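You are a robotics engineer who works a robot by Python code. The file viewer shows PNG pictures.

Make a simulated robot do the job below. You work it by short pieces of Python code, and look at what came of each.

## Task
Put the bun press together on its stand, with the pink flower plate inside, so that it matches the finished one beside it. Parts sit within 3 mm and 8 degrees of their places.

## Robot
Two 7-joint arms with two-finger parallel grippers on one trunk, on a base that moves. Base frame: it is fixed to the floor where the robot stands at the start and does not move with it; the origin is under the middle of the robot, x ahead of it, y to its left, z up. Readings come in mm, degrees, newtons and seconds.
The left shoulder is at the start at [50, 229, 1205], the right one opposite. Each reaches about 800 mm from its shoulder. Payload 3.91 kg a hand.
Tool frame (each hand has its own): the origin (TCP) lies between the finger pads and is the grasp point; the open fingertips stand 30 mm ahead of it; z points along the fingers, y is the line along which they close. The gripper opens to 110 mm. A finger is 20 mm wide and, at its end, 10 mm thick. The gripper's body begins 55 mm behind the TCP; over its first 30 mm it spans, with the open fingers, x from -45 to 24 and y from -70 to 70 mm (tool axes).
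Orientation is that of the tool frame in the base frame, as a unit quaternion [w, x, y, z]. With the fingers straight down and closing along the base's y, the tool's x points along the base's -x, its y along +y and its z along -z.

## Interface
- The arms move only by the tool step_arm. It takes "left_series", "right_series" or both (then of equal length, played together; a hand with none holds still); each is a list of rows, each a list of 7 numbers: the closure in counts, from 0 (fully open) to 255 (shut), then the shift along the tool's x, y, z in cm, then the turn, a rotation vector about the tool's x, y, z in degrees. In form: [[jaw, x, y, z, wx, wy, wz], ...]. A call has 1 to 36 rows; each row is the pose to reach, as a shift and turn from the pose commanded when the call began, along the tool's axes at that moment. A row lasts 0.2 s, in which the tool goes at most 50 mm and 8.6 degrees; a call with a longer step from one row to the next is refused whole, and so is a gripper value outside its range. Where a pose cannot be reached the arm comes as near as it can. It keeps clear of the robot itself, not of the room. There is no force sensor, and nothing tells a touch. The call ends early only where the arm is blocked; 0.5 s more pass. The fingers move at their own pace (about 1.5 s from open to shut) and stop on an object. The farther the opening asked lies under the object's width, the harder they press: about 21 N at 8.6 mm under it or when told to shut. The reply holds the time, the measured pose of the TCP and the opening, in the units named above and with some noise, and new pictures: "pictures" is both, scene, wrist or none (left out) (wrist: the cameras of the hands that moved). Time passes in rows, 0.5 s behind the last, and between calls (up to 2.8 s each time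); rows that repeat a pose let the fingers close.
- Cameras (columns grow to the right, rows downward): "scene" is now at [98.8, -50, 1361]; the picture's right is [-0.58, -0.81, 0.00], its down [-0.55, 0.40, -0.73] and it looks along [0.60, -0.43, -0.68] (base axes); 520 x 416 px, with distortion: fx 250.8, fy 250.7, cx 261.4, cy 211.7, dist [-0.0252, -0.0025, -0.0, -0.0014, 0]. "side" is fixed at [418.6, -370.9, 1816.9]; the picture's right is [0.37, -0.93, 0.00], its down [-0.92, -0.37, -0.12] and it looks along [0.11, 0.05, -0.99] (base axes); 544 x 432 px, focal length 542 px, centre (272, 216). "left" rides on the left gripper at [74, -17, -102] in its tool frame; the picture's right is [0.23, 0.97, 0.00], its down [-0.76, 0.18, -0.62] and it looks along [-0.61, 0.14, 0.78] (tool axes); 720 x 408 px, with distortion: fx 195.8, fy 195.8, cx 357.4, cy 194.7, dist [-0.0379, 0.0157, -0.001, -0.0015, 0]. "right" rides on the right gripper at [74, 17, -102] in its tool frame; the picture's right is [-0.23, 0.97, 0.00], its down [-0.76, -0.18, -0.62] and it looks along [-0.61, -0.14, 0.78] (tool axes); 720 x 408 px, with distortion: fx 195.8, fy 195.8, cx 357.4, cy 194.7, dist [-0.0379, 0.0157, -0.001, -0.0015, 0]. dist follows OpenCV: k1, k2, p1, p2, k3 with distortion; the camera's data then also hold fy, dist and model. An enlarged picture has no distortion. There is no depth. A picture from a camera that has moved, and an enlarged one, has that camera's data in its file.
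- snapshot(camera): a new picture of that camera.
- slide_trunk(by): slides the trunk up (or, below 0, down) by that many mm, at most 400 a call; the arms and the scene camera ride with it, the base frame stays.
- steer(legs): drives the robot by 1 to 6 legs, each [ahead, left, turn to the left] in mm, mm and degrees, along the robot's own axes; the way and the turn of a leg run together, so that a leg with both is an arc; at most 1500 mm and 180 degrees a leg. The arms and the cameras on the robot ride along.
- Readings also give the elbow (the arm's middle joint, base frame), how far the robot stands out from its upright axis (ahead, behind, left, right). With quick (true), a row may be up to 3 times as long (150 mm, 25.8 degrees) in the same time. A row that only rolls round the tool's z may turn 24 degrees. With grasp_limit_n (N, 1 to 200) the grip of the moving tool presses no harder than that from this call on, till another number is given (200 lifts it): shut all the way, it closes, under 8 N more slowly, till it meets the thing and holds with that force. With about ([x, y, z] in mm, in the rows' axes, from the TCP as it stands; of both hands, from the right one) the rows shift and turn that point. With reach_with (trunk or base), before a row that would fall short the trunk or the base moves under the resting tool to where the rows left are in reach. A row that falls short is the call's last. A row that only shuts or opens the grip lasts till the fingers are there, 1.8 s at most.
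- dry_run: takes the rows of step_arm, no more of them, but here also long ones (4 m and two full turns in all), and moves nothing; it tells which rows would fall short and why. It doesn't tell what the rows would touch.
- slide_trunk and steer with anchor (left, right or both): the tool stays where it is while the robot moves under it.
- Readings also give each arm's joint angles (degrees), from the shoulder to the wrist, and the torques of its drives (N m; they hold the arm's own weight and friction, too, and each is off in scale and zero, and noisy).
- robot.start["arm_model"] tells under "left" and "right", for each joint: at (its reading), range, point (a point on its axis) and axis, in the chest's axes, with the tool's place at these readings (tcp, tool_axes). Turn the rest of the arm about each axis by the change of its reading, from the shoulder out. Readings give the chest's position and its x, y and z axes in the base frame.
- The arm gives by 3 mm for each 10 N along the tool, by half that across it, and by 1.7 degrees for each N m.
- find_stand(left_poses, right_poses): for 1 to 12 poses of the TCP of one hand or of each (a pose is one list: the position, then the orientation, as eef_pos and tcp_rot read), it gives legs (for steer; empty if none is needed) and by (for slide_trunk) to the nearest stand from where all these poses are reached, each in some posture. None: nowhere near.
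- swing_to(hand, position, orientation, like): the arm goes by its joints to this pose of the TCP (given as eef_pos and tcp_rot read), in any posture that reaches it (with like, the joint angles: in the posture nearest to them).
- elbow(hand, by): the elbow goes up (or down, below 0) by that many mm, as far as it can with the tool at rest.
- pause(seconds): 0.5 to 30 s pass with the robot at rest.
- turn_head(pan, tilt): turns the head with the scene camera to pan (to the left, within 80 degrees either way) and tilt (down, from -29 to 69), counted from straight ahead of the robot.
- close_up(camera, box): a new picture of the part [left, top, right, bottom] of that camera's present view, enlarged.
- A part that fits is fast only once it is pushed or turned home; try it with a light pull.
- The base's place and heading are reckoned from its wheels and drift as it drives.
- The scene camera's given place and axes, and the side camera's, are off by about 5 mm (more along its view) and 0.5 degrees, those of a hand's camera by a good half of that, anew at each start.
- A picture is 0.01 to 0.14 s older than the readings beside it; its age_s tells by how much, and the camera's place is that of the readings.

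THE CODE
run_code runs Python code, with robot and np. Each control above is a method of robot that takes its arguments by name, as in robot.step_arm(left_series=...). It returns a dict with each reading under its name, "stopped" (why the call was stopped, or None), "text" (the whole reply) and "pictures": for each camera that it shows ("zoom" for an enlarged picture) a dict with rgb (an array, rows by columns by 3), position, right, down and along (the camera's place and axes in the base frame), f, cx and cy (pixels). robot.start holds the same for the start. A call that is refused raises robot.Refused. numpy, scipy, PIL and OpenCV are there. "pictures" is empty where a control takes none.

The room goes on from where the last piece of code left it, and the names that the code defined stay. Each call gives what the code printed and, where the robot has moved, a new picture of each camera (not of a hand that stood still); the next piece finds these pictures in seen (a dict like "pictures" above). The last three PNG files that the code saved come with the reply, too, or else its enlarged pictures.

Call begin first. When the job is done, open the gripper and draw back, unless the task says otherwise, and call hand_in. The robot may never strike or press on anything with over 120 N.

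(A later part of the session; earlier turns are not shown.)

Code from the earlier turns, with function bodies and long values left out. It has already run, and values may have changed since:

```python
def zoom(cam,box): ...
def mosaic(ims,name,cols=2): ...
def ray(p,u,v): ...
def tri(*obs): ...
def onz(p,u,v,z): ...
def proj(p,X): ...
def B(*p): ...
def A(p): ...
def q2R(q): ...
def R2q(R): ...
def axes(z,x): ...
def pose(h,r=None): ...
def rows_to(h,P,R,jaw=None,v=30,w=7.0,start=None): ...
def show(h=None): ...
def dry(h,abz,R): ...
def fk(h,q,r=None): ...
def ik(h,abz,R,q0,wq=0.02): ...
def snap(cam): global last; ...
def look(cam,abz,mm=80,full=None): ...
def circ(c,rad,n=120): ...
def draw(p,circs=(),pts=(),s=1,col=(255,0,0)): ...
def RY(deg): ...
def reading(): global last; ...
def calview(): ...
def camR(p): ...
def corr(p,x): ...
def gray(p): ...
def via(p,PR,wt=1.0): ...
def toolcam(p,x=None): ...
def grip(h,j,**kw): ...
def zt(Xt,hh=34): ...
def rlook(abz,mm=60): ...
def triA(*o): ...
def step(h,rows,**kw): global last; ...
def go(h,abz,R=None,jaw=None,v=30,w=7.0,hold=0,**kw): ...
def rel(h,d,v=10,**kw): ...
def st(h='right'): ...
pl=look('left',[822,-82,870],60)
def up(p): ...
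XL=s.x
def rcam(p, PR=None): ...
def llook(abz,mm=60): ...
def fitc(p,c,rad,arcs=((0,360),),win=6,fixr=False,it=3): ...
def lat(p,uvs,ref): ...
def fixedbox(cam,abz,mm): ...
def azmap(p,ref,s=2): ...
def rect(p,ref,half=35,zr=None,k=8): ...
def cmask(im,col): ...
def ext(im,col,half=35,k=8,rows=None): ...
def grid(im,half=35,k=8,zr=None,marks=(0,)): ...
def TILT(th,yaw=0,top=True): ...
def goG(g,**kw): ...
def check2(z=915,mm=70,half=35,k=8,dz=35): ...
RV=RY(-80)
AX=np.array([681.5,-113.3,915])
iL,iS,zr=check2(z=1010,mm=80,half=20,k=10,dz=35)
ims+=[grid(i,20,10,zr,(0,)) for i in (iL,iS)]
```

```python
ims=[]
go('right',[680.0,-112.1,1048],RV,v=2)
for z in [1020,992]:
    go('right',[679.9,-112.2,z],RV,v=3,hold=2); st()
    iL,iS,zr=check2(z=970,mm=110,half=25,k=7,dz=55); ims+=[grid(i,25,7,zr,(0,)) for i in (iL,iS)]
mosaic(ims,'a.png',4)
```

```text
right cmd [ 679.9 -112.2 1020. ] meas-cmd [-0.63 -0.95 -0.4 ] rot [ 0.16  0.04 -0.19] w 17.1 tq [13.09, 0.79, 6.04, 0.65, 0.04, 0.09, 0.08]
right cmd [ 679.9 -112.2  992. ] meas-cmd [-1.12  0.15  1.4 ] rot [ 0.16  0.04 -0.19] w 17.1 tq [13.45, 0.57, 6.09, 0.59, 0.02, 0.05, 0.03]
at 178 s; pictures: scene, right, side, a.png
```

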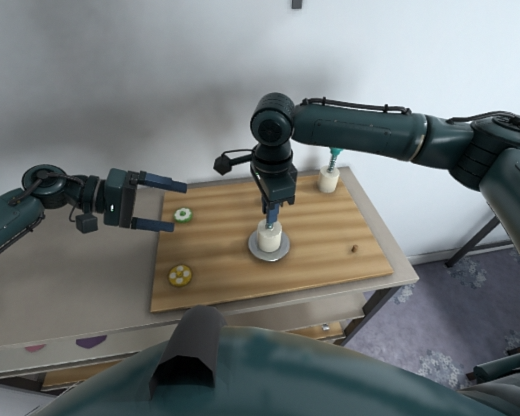

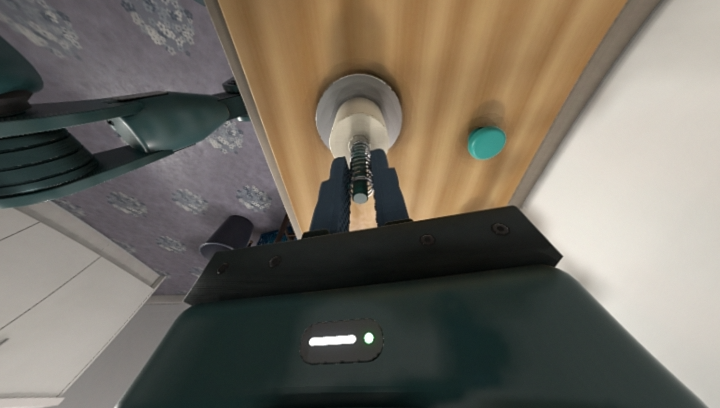

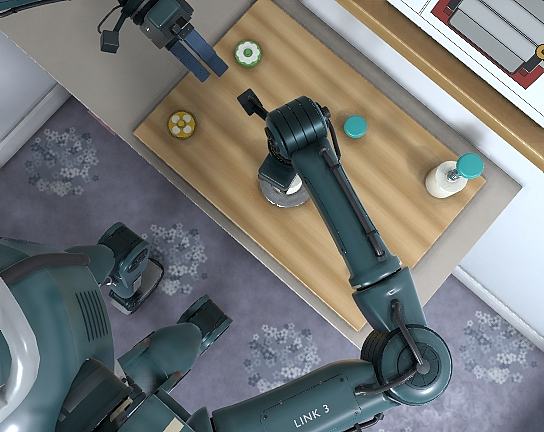

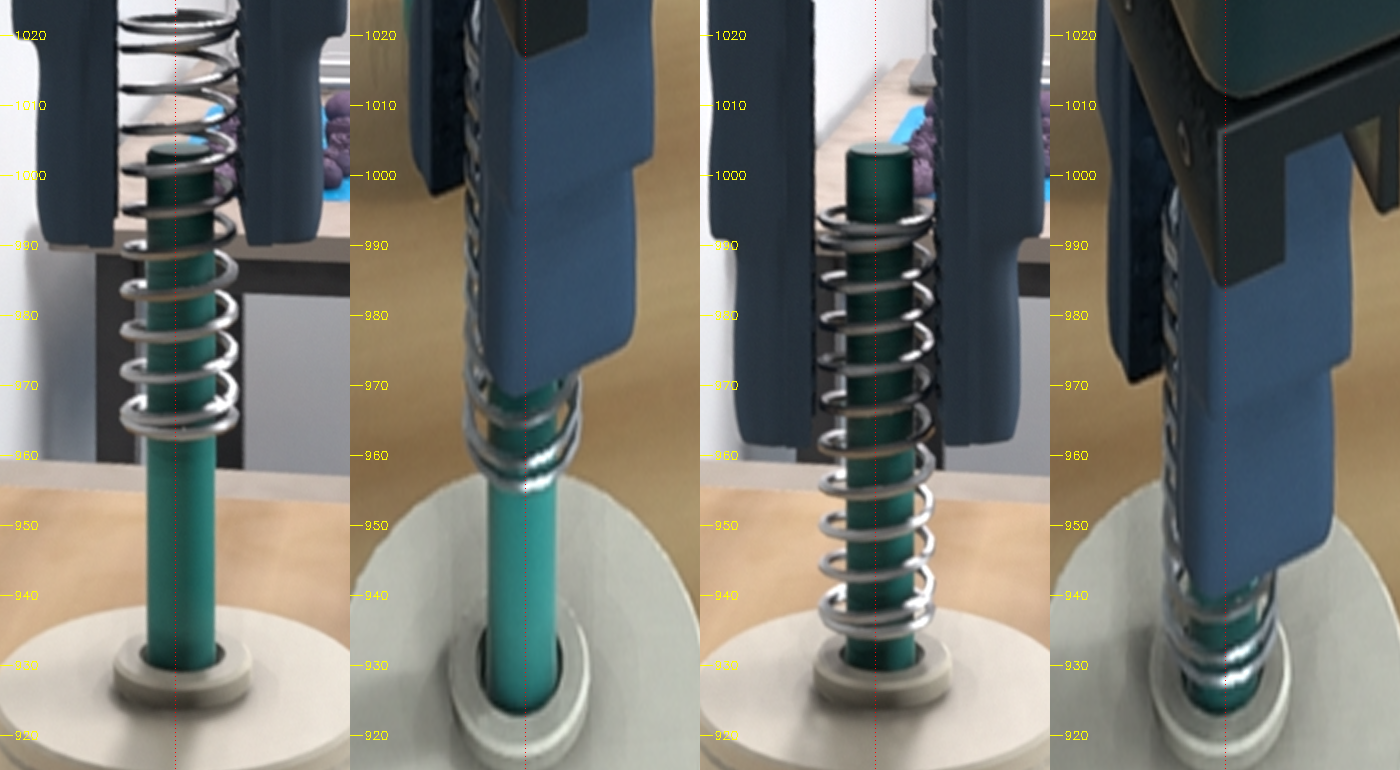

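```python
ims=[]
go('right',[679.4,-112.4,987.3],RV,v=1,hold=2); st()
iL,iS,zr=check2(z=970,mm=110,half=25,k=7,dz=55); ims+=[grid(i,25,7,zr,(0,)) for i in (iL,)]
grip('right',150,grasp_limit_n=200); reading()
go('right',[679.4,-112.4,1060],RV,v=10,hold=1)
iL,iS,zr=check2(z=970,mm=110,half=25,k=7,dz=55); ims+=[grid(i,25,7,zr,(0,)) for i in (iL,iS)]
mosaic(ims,'b.png',4)
go('right',[760,-130,1060],RV,v=20)
RV=RY(-85)
go('right',[828,-142,960],RV,v=15,jaw=110,hold=2); st(); show('right')
k1=rlook([828,-142,872],70)
go('right',[828,-142,925],RV,v=10,hold=2)
k2=rlook([828,-142,872],70); k3=llook([828,-142,875],70); k4=look('scene',[828,-140,875],90)
mosaic([k1,k2,k3,k4],'a.png')
```

```text
right cmd [ 679.4 -112.4  987.3] meas-cmd [-1.67 -1.5   0.7 ] rot [ 0.16  0.04 -0.19] w 17.1 tq [13.01, -0.42, 5.79, 0.85, 0.03, 0.05, 0.03]
right cmd [ 828. -142.  960.] meas-cmd [-1.24 -1.72  0.4 ] rot [0.03 0.25 0.08] w 62.3 tq [16.41, 0.43, 4.73, 1.33, -0.03, 0.15, 0.09]
right abz [ 826.76 -143.72  960.4 ] z [-0.004, 0.0, -1.0] x [-0.089, 0.996, 0.001] w 62.3 J [80.3, 16.2, -84.7, 54.0, 81.1, -86.9, 122.9] tq [16.41, 0.43, 4.73, 1.33, -0.03, 0.15, 0.09] elb [ 576.64 -313.85 1173.7 ]
at 188 s; pictures: scene, right, side, b.png, a.png
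```

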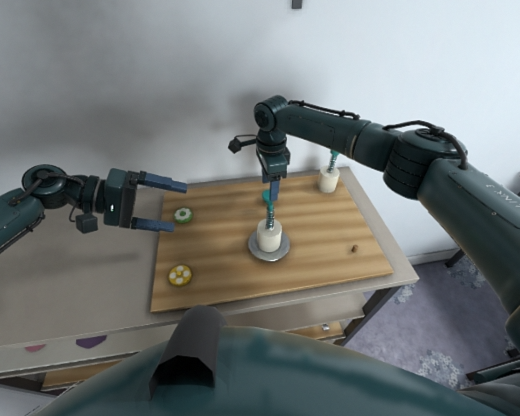

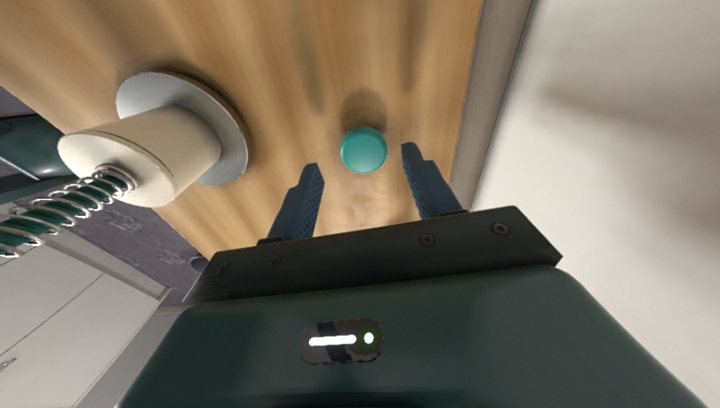

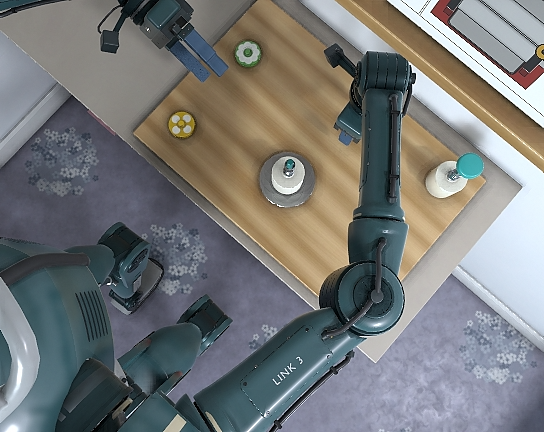

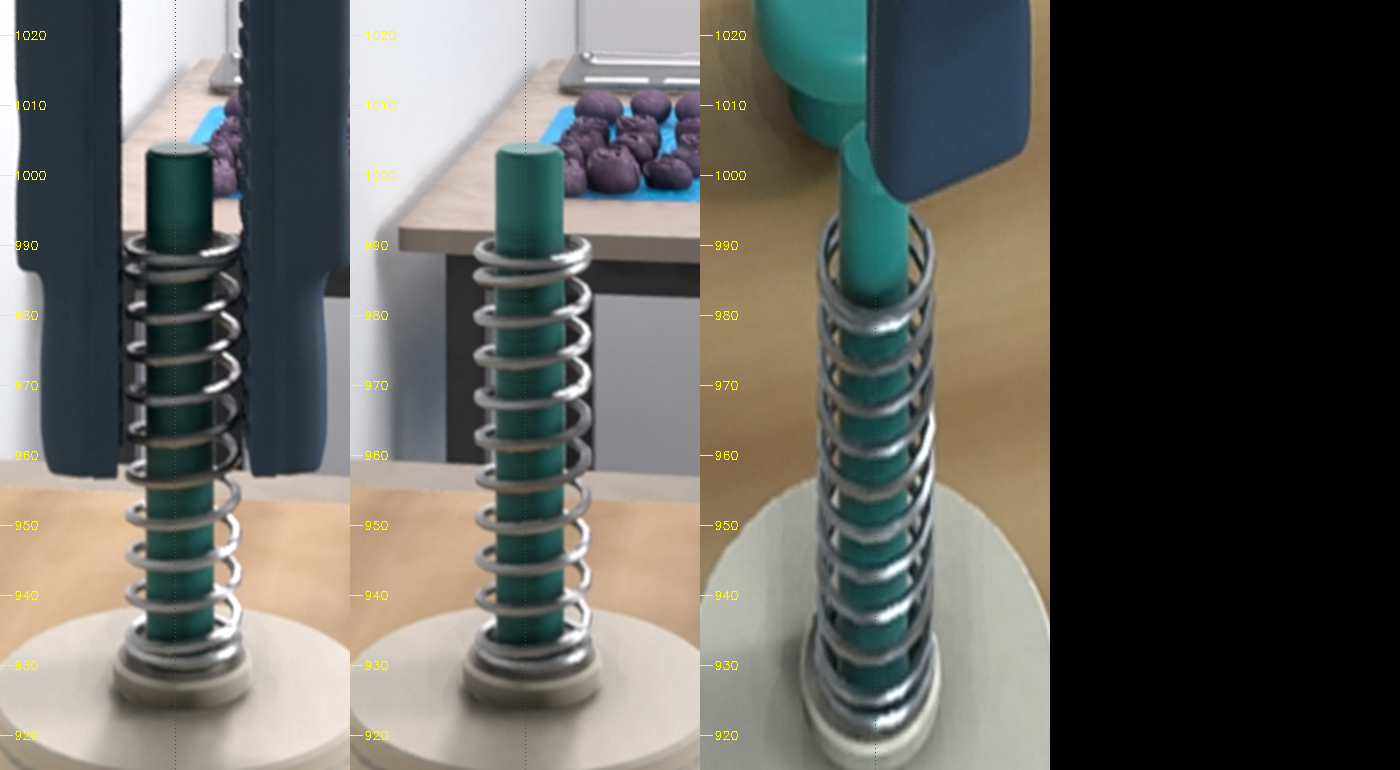

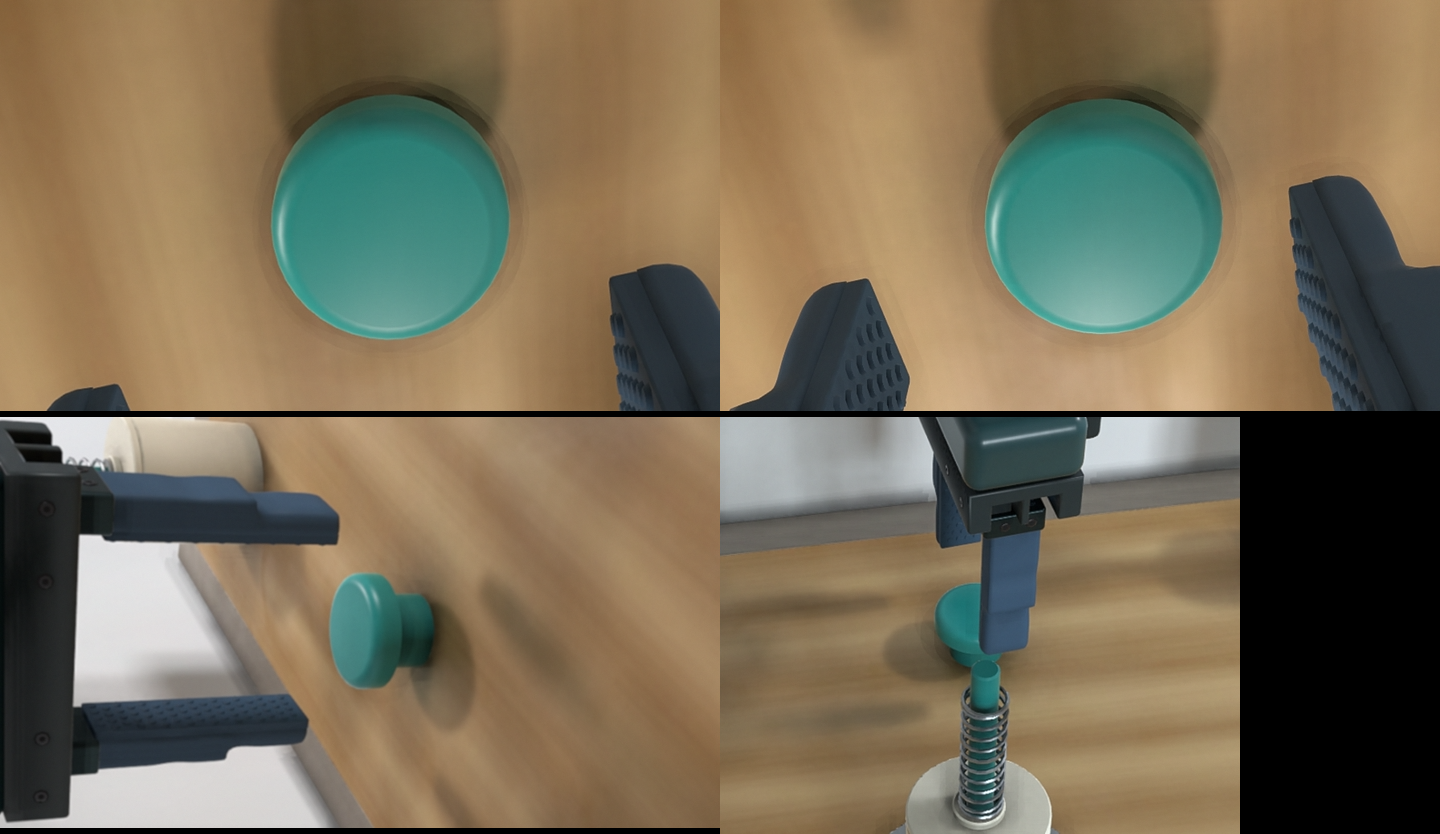

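```python
for z in [876,879,882]:
    print(z,fitc(k1,A(onz(k1,390,224,z)),20,[(190,350)],win=10),fitc(k2,A(onz(k2,384,224,z)),20,[(190,350)],win=10))
print('top',triA((k1,390,236),(k2,384,237),(k3,353,213)))
c=np.array([829.3,-141.5,0]); 
iL,n=rect(k3,[832,-141.5,870],30,(845,905),9); iL2,n=rect(pl,[829.3,-141.5,870],30,(845,905),9)
mosaic([grid(iL,30,9,(845,905),(0,20,-20)),draw(k2,[(c+[0,0,878],20),(c+[0,0,871],20),(c+[0,0,854],12)])],'a.png')
```

```text
876 (array([ 831.4 , -141.99,   19.93]), 0.13) (array([ 830.89, -142.86,   19.86]), 0.19)
879 (array([ 831.48, -140.8 ,   19.6 ]), 0.13) (array([ 831.  , -141.36,   19.46]), 0.19)
882 (array([ 831.56, -139.59,   19.28]), 0.13) (array([ 831.11, -139.86,   19.07]), 0.3)
top (array([ 830.65, -140.97,  882.17]), [1.06, 0.7, 1.76])
at 188 s; pictures: a.png
```

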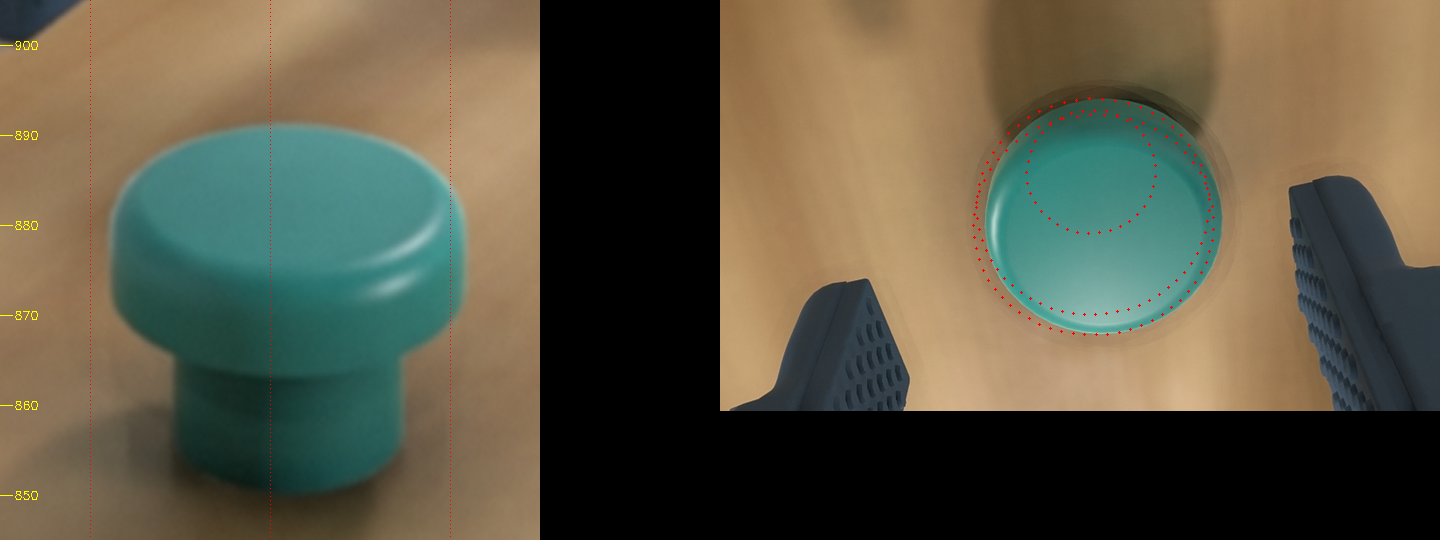

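```python
go('right',[831.1,-141.6,898],RV,v=6,jaw=125,hold=2); st()
k5=rlook([831,-141.5,876],60); print(fitc(k5,[831,-141.5,877],20,[(190,350)],win=8))
grip('right',200); reading(); st()
rel('right',[0,0,25],v=6,hold=1)
k6=rlook([831,-141.5,901],60); print(fitc(k6,[831,-141.5,902],20,[(190,350)],win=8))
go('right',[800,-135,1075],RV,v=15)
go('right',[680.2,-112.4,1075],RV,v=15)
go('right',[680.2,-112.4,1052],RV,v=5,hold=2); st(); show('right')
iL,iS,zr=check2(z=1010,mm=80,half=25,k=10,dz=35)
mosaic([grid(i,25,10,zr,(0,)) for i in (iL,iS)],'a.png',2)
mosaic([k5,k6],'b.png')
```

```text
right cmd [ 831.1 -141.6  898. ] meas-cmd [-0.95 -0.3   1.5 ] rot [0.03 0.25 0.08] w 56.1 tq [16.09, -0.07, 4.01, 1.44, 0.02, 0.02, 0.08]
(array([ 831.14, -142.98,   19.56]), 0.18)
right cmd [ 831.1 -141.6  898. ] meas-cmd [-0.98 -0.2   1.5 ] rot [0.03 0.25 0.08] w 38.3 tq [16.04, -0.16, 4.36, 0.91, 0.01, 0.03, 0.01]
(array([ 830.95, -143.16,   19.62]), 0.22)
right cmd [ 680.2 -112.4 1052. ] meas-cmd [-1.02 -1.1   1.4 ] rot [0.03 0.25 0.08] w 38.3 tq [12.73, 0.39, 6.07, 0.01, -0.05, 0.06, 0.0]
right abz [ 679.18 -113.5  1053.4 ] z [-0.004, 0.0, -1.0] x [-0.089, 0.996, 0.001] w 38.3 J [87.5, 30.4, -81.8, 99.9, 89.3, -97.2, 154.6] tq [12.73, 0.39, 6.07, 0.01, -0.05, 0.06, 0.0] elb [ 557.08 -386.29 1205.3 ]
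at 198 s; pictures: scene, right, side, a.png, b.png
```

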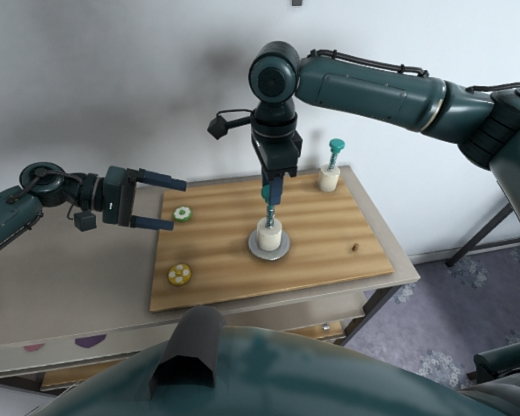

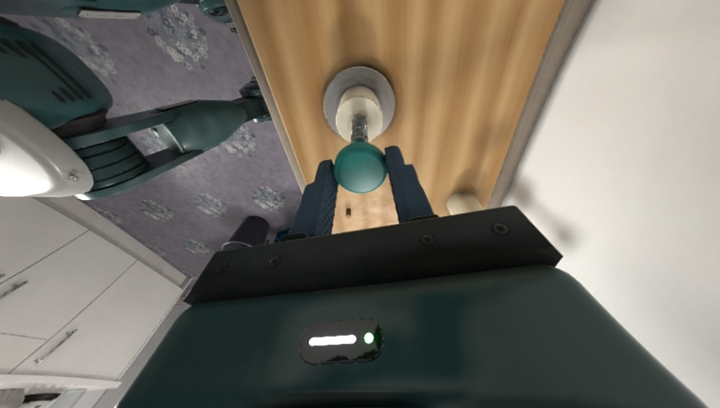

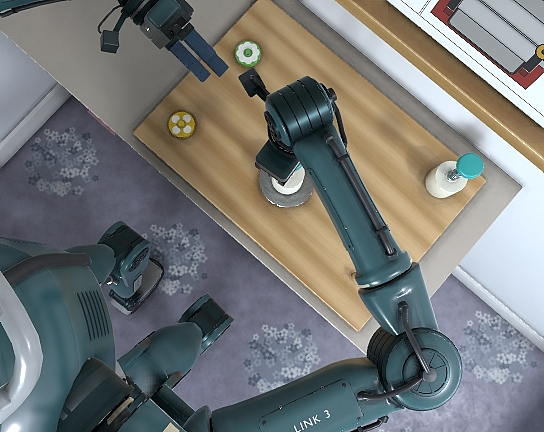

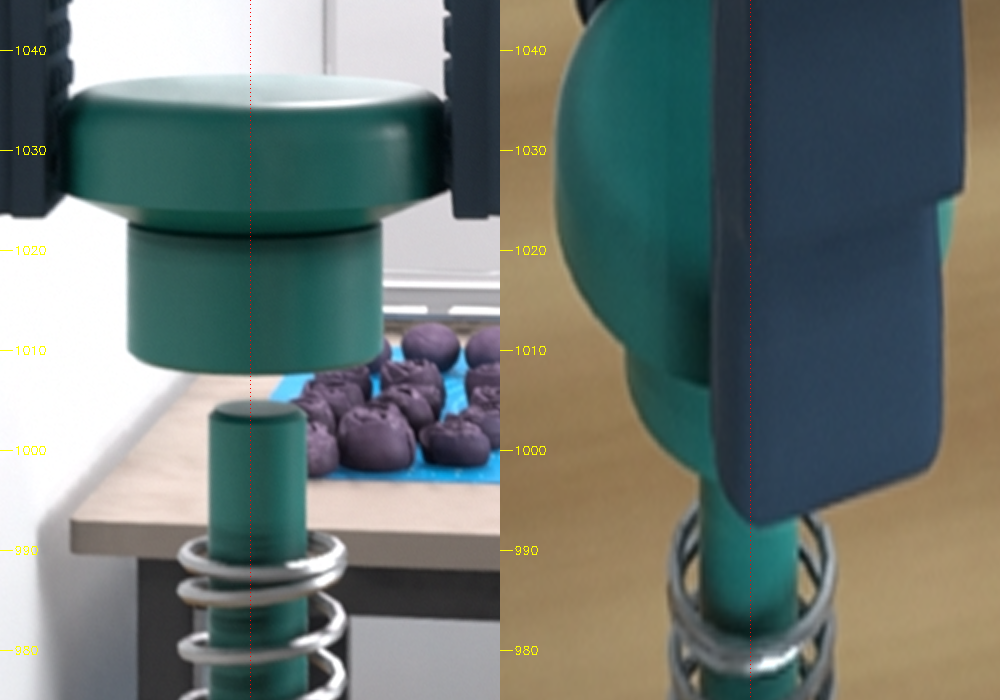

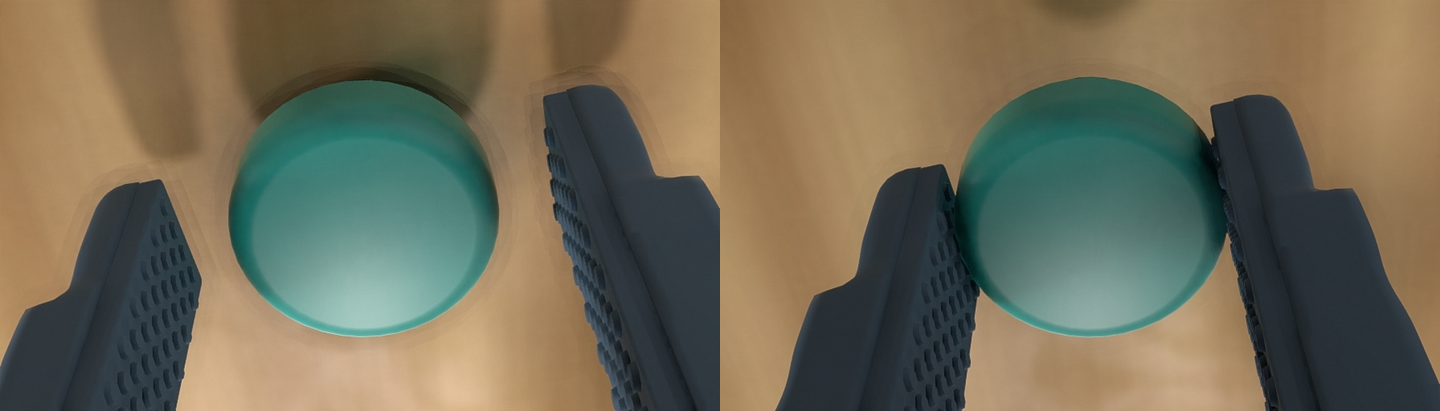

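```python
ims=[]
for z in [1048.5,1043,1035]:
    go('right',[679.8,-111.95,z],RV,v=1.2,hold=3); st()
    iL,iS,zr=check2(z=1005,mm=80,half=25,k=8,dz=35); ims+=[grid(i,25,8,zr,(0,)) for i in (iL,iS)]
    if abs(pose('right')[0][2]-z)>3.2: print('held up'); break
mosaic(ims,'a.png',4)
```

```text
right cmd [ 679.8  -111.95 1048.5 ] meas-cmd [-0.63 -0.92  1.1 ] rot [0.03 0.25 0.08] w 38.3 tq [13.24, 0.4, 5.98, 0.2, 0.05, 0.02, 0.02]
right cmd [ 679.8  -111.95 1043.  ] meas-cmd [ 0.95 -0.58 -1.1 ] rot [0.03 0.25 0.08] w 38.3 tq [12.98, 0.37, 6.17, 0.19, 0.04, 0.07, 0.05]
right cmd [ 679.8  -111.95 1035.  ] meas-cmd [-0.05 -1.35  1.  ] rot [0.03 0.25 0.08] w 38.3 tq [13.3, 0.56, 6.22, 0.18, 0.03, 0.07, 0.03]
at 203 s; pictures: scene, right, side, a.png
```

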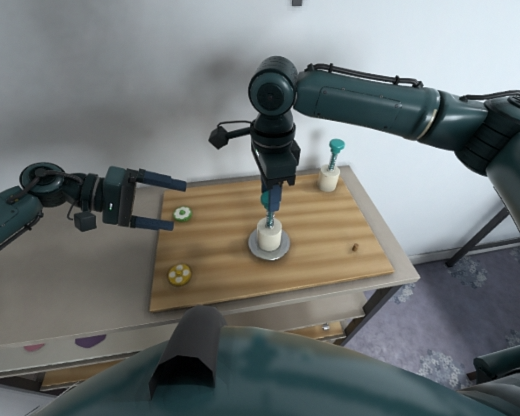

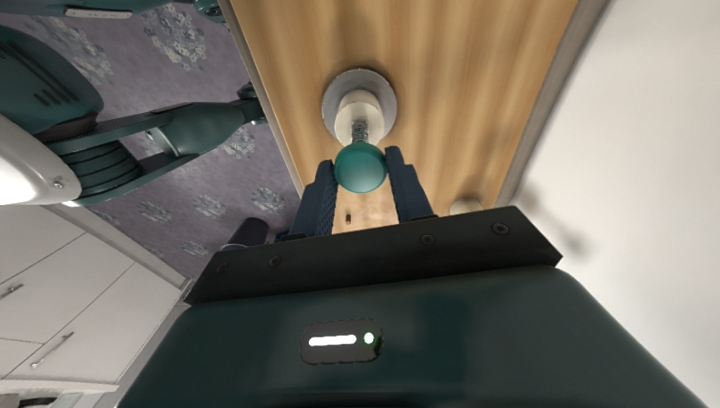

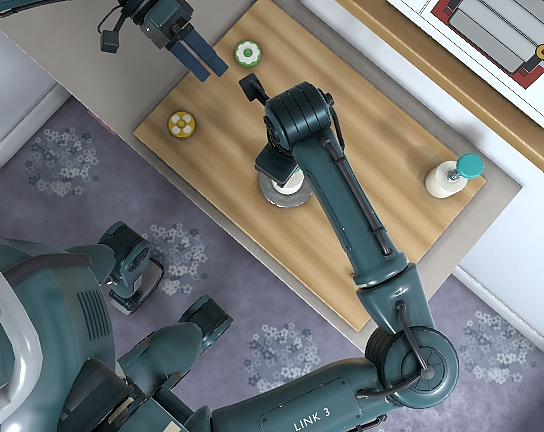

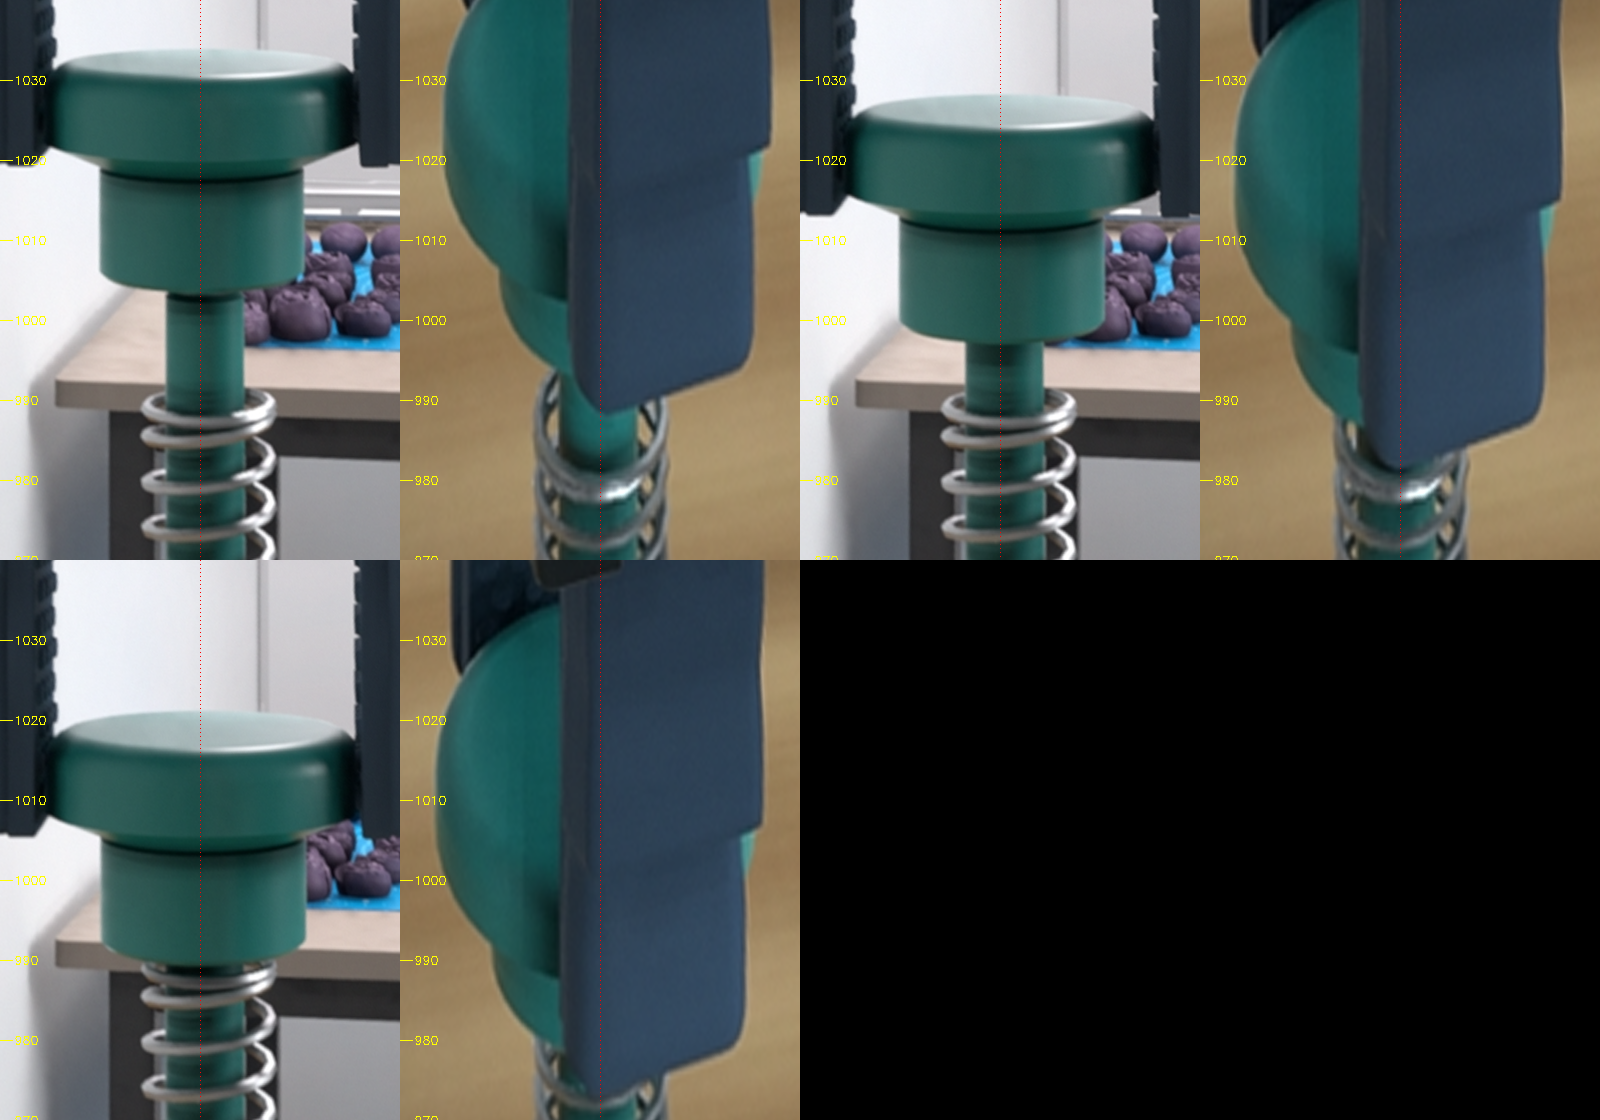

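```python
ims=[]
for z in [1032,1030,1028,1026]:
    go('right',[679.7,-112.4,z],RV,v=0.8,hold=3); st()
    iL,iS,zr=check2(z=1000,mm=80,half=25,k=8,dz=35); ims+=[grid(i,25,8,zr,(0,)) for i in (iL,)]
mosaic(ims,'a.png',4)
```

```text
right cmd [ 679.7 -112.4 1032. ] meas-cmd [-0.03 -0.08  2.2 ] rot [0.03 0.25 0.08] w 38.3 tq [12.42, 0.24, 5.13, 0.07, -0.03, 0.07, 0.09]
right cmd [ 679.7 -112.4 1030. ] meas-cmd [-0.09  0.11  4.1 ] rot [0.06 0.1  0.08] w 38.3 tq [10.89, 0.13, 4.11, 0.03, -0.08, 0.1, 0.02]
right cmd [ 679.7 -112.4 1028. ] meas-cmd [-0.06  0.33  6.1 ] rot [0.06 0.1  0.08] w 38.3 tq [9.42, 0.39, 3.08, 0.11, -0.11, 0.35, 0.03]
right cmd [ 679.7 -112.4 1026. ] meas-cmd [-0.28  0.04  8.1 ] rot [ 0.1  -0.06  0.08] w 38.3 tq [7.92, 0.57, 1.96, -0.24, -0.14, 0.13, 0.04]
at 209 s; pictures: scene, side, a.png
```

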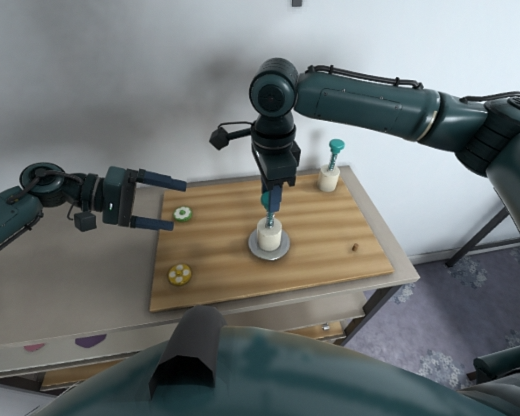

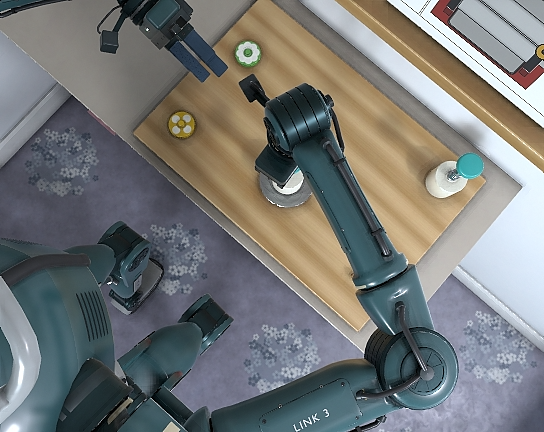

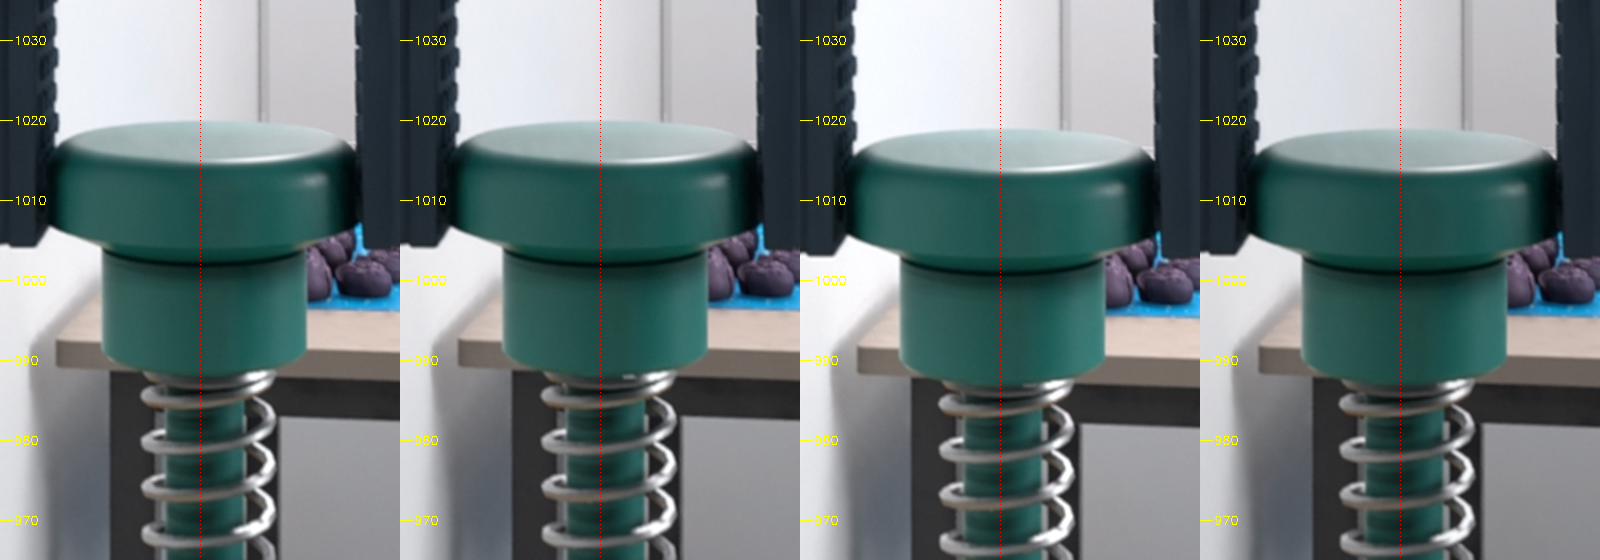

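```python
ims=[]
for z in [1033.5,1036.5]:
    go('right',[679.7,-112.4,z],RV,v=1,hold=3); st()
    iL,iS,zr=check2(z=935,mm=150,half=40,k=5,dz=95); ims+=[grid(i,40,5,zr,(0,)) for i in (iL,)]
mosaic(ims,'a.png',2)
```

```text
right cmd [ 679.7 -112.4 1033.5] meas-cmd [-0.09  0.11  0.7 ] rot [-0.03  0.16  0.17] w 38.3 tq [12.92, 0.45, 6.1, 0.23, 0.02, 0.0, 0.01]
right cmd [ 679.7 -112.4 1036.5] meas-cmd [ 0.05 -0.9   0.2 ] rot [-0.03  0.16  0.17] w 38.3 tq [13.64, 0.38, 6.45, 0.25, 0.01, 0.06, 0.04]
at 212 s; pictures: scene, side, a.png
```

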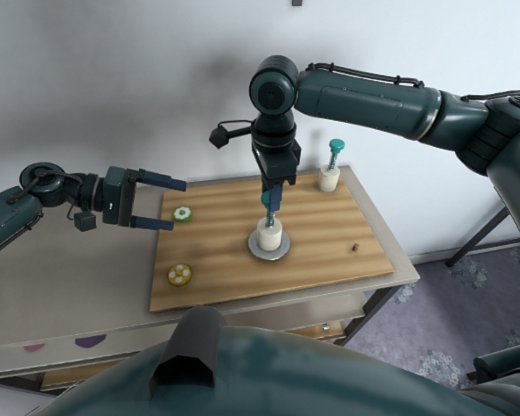

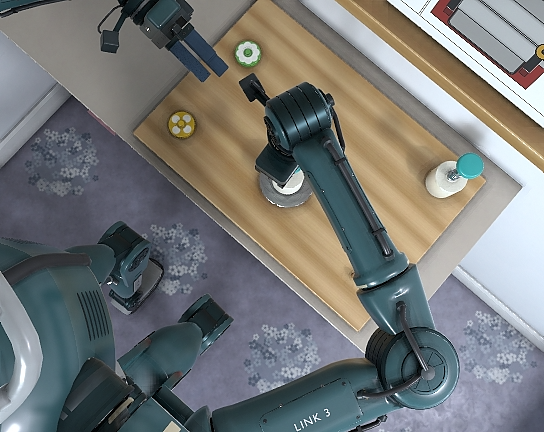

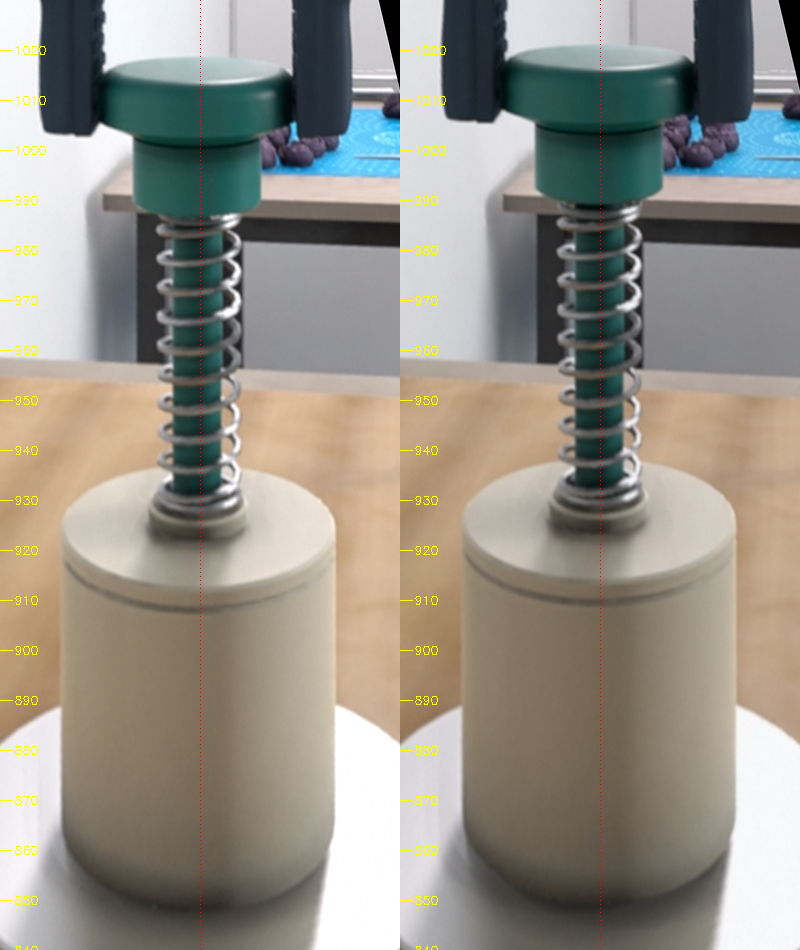

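```python
LB=fixedbox('left',[680,-113,885],90)
go('right',[679.7,-112.4,1037.2],RV,v=1,hold=6); st()
u1=zoom('left',LB)
go('right',[679.7,-112.4,1032.5],RV,v=0.8,hold=4); st()
u2=zoom('left',LB)
ims=[grid(rect(corr(u,XL),AX,55,(825,945),6)[0],55,6,(825,945)) for u in (u1,u2)]
mosaic(ims,'a.png',2)
```

```text
right cmd [ 679.7 -112.4 1037.2] meas-cmd [-0.55 -1.   -0.9 ] rot [-0.03  0.16  0.17] w 38.3 tq [13.21, 0.14, 6.07, 0.19, -0.03, 0.04, 0.04]
right cmd [ 679.7 -112.4 1032.5] meas-cmd [ 0.32 -0.17  1.1 ] rot [-0.03  0.16  0.17] w 38.3 tq [12.07, -0.07, 5.2, 0.4, 0.05, 0.05, 0.05]
at 216 s; pictures: scene, side, a.png
```

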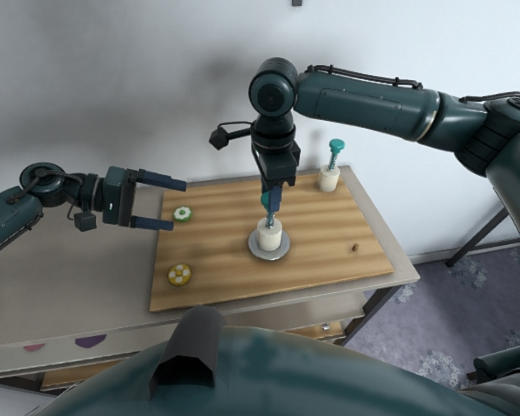

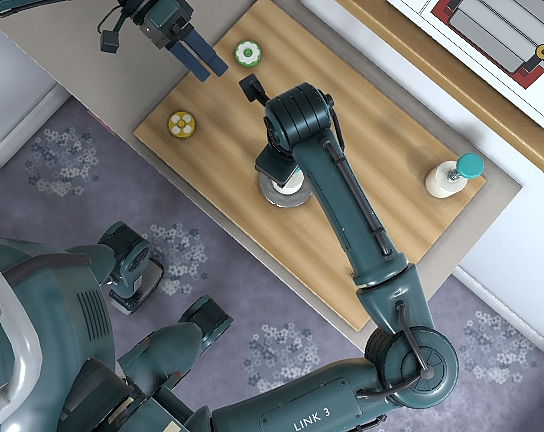

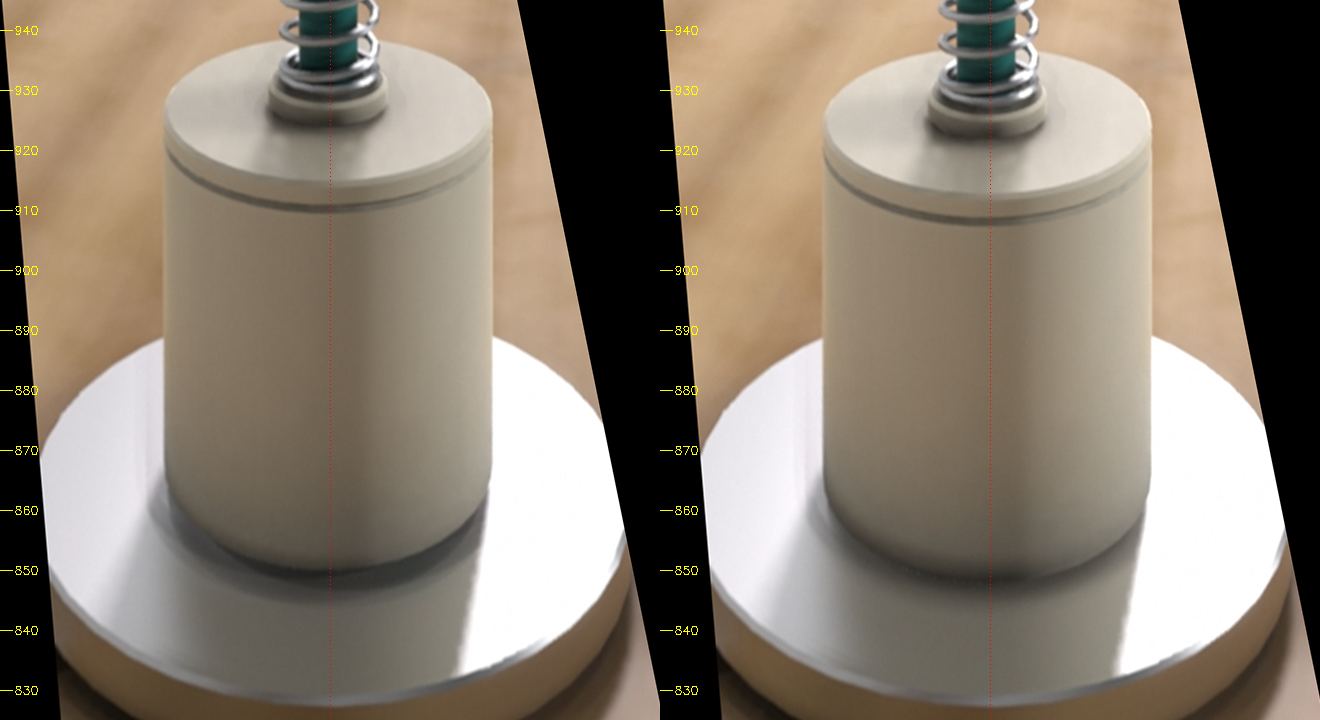

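```python
go('right',[679.7,-112.4,1033.4],RV,v=1,hold=1)
grip('right',100); reading(); st()
go('right',[679.7,-112.4,1110],RV,v=12)
go('right',[560,-330,1150],RY(-45),v=20,jaw=0,hold=2); st()
m1=look('scene',[681,-110,940],200); m2=look('scene',[856,-320,930],200)
n1=llook([680,-113,940],180); n2=llook([856,-323,930],180)
t1=look('side',[673,-111,950],130); t2=look('side',[849,-320,950],130)
mosaic([m1,m2,t1,t2],'a.png',2); mosaic([n1,n2],'b.png',1)
```

```text
right cmd [ 679.7 -112.4 1033.4] meas-cmd [ 0.32 -0.17  0.3 ] rot [-0.03  0.16  0.17] w 67.3 tq [13.1, 0.21, 5.94, -0.08, 0.01, 0.03, 0.03]
right cmd [ 560. -330. 1150.] meas-cmd [-1.01 -0.31  3.  ] rot [-0.03 -0.11  0.03] w 109.4 tq [6.51, -1.46, 4.9, -1.36, -0.02, 0.06, 0.07]
at 223 s; pictures: scene, right, side, a.png, b.png
```

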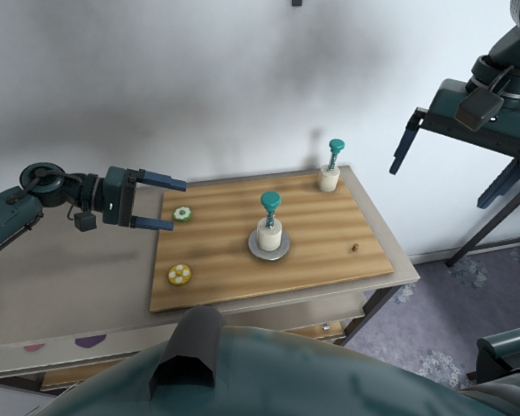

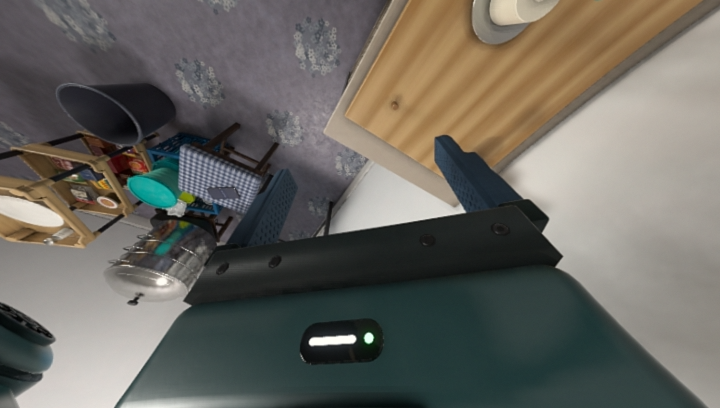

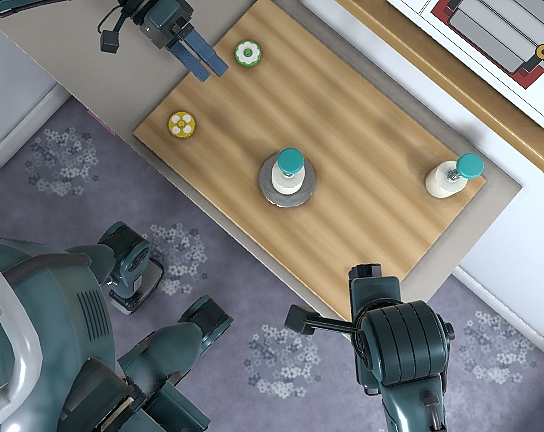

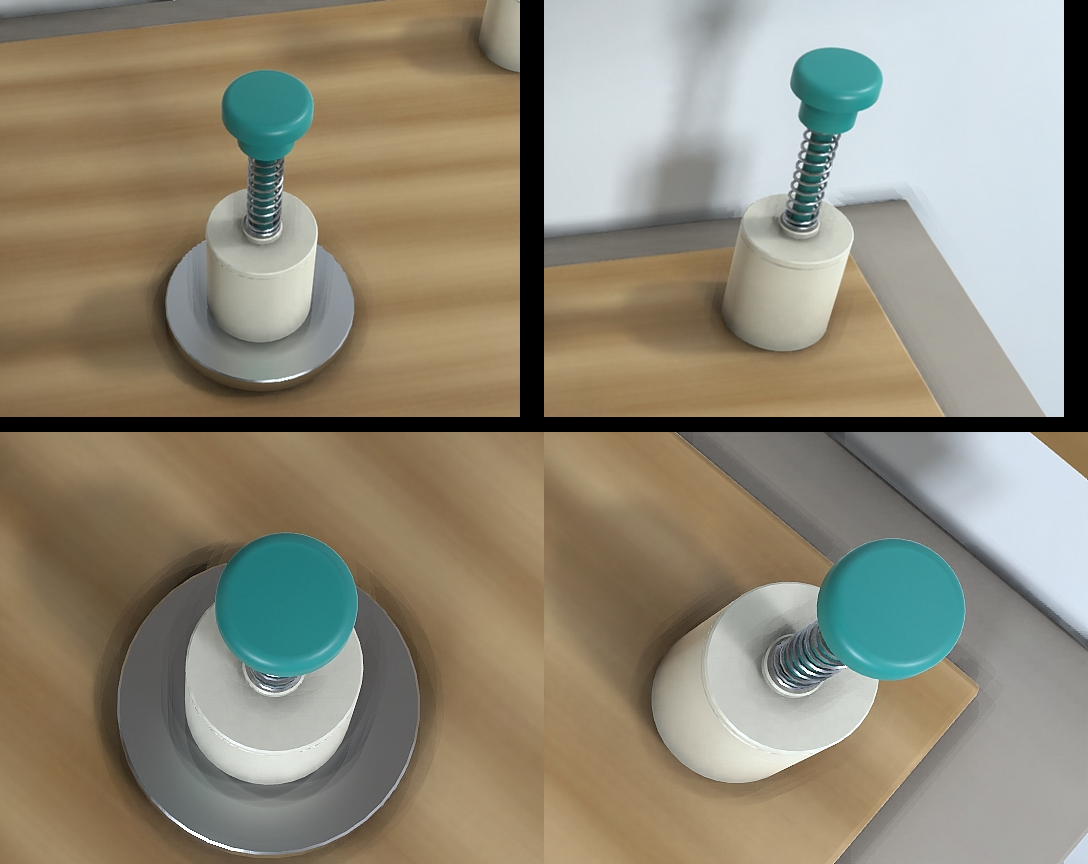

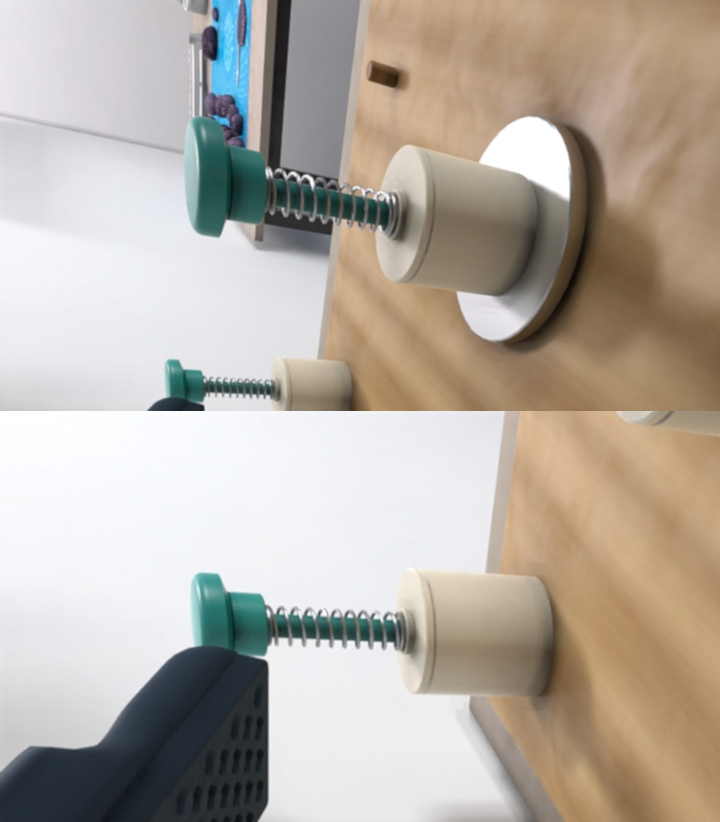

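```python
i1=rect(n1,[681.5,-113.3,900],55,(845,1030),5)[0]; i2=rect(n2,[859,-322,900],55,(833,1018),5)[0]
i3=rect(m1,[681,-110,900],55,(845,1030),5)[0]
mosaic([grid(i1,55,5,(845,1030)),grid(i2,55,5,(833,1018)),grid(i3,55,5,(845,1030))],'a.png',3)
for nm,(a_,b_) in {'mine':((m1,268,97),(t1,287,171)),'model':((m2,293,71),(t2,348,176))}.items(): print(nm,'knob top',triA(a_,b_))
```

```text
mine knob top (array([ 673.55, -110.73, 1023.78]), [2.33, 2.33])
model knob top (array([ 851.05, -318.  , 1009.99]), [3.19, 3.19])
at 223 s; pictures: a.png
```

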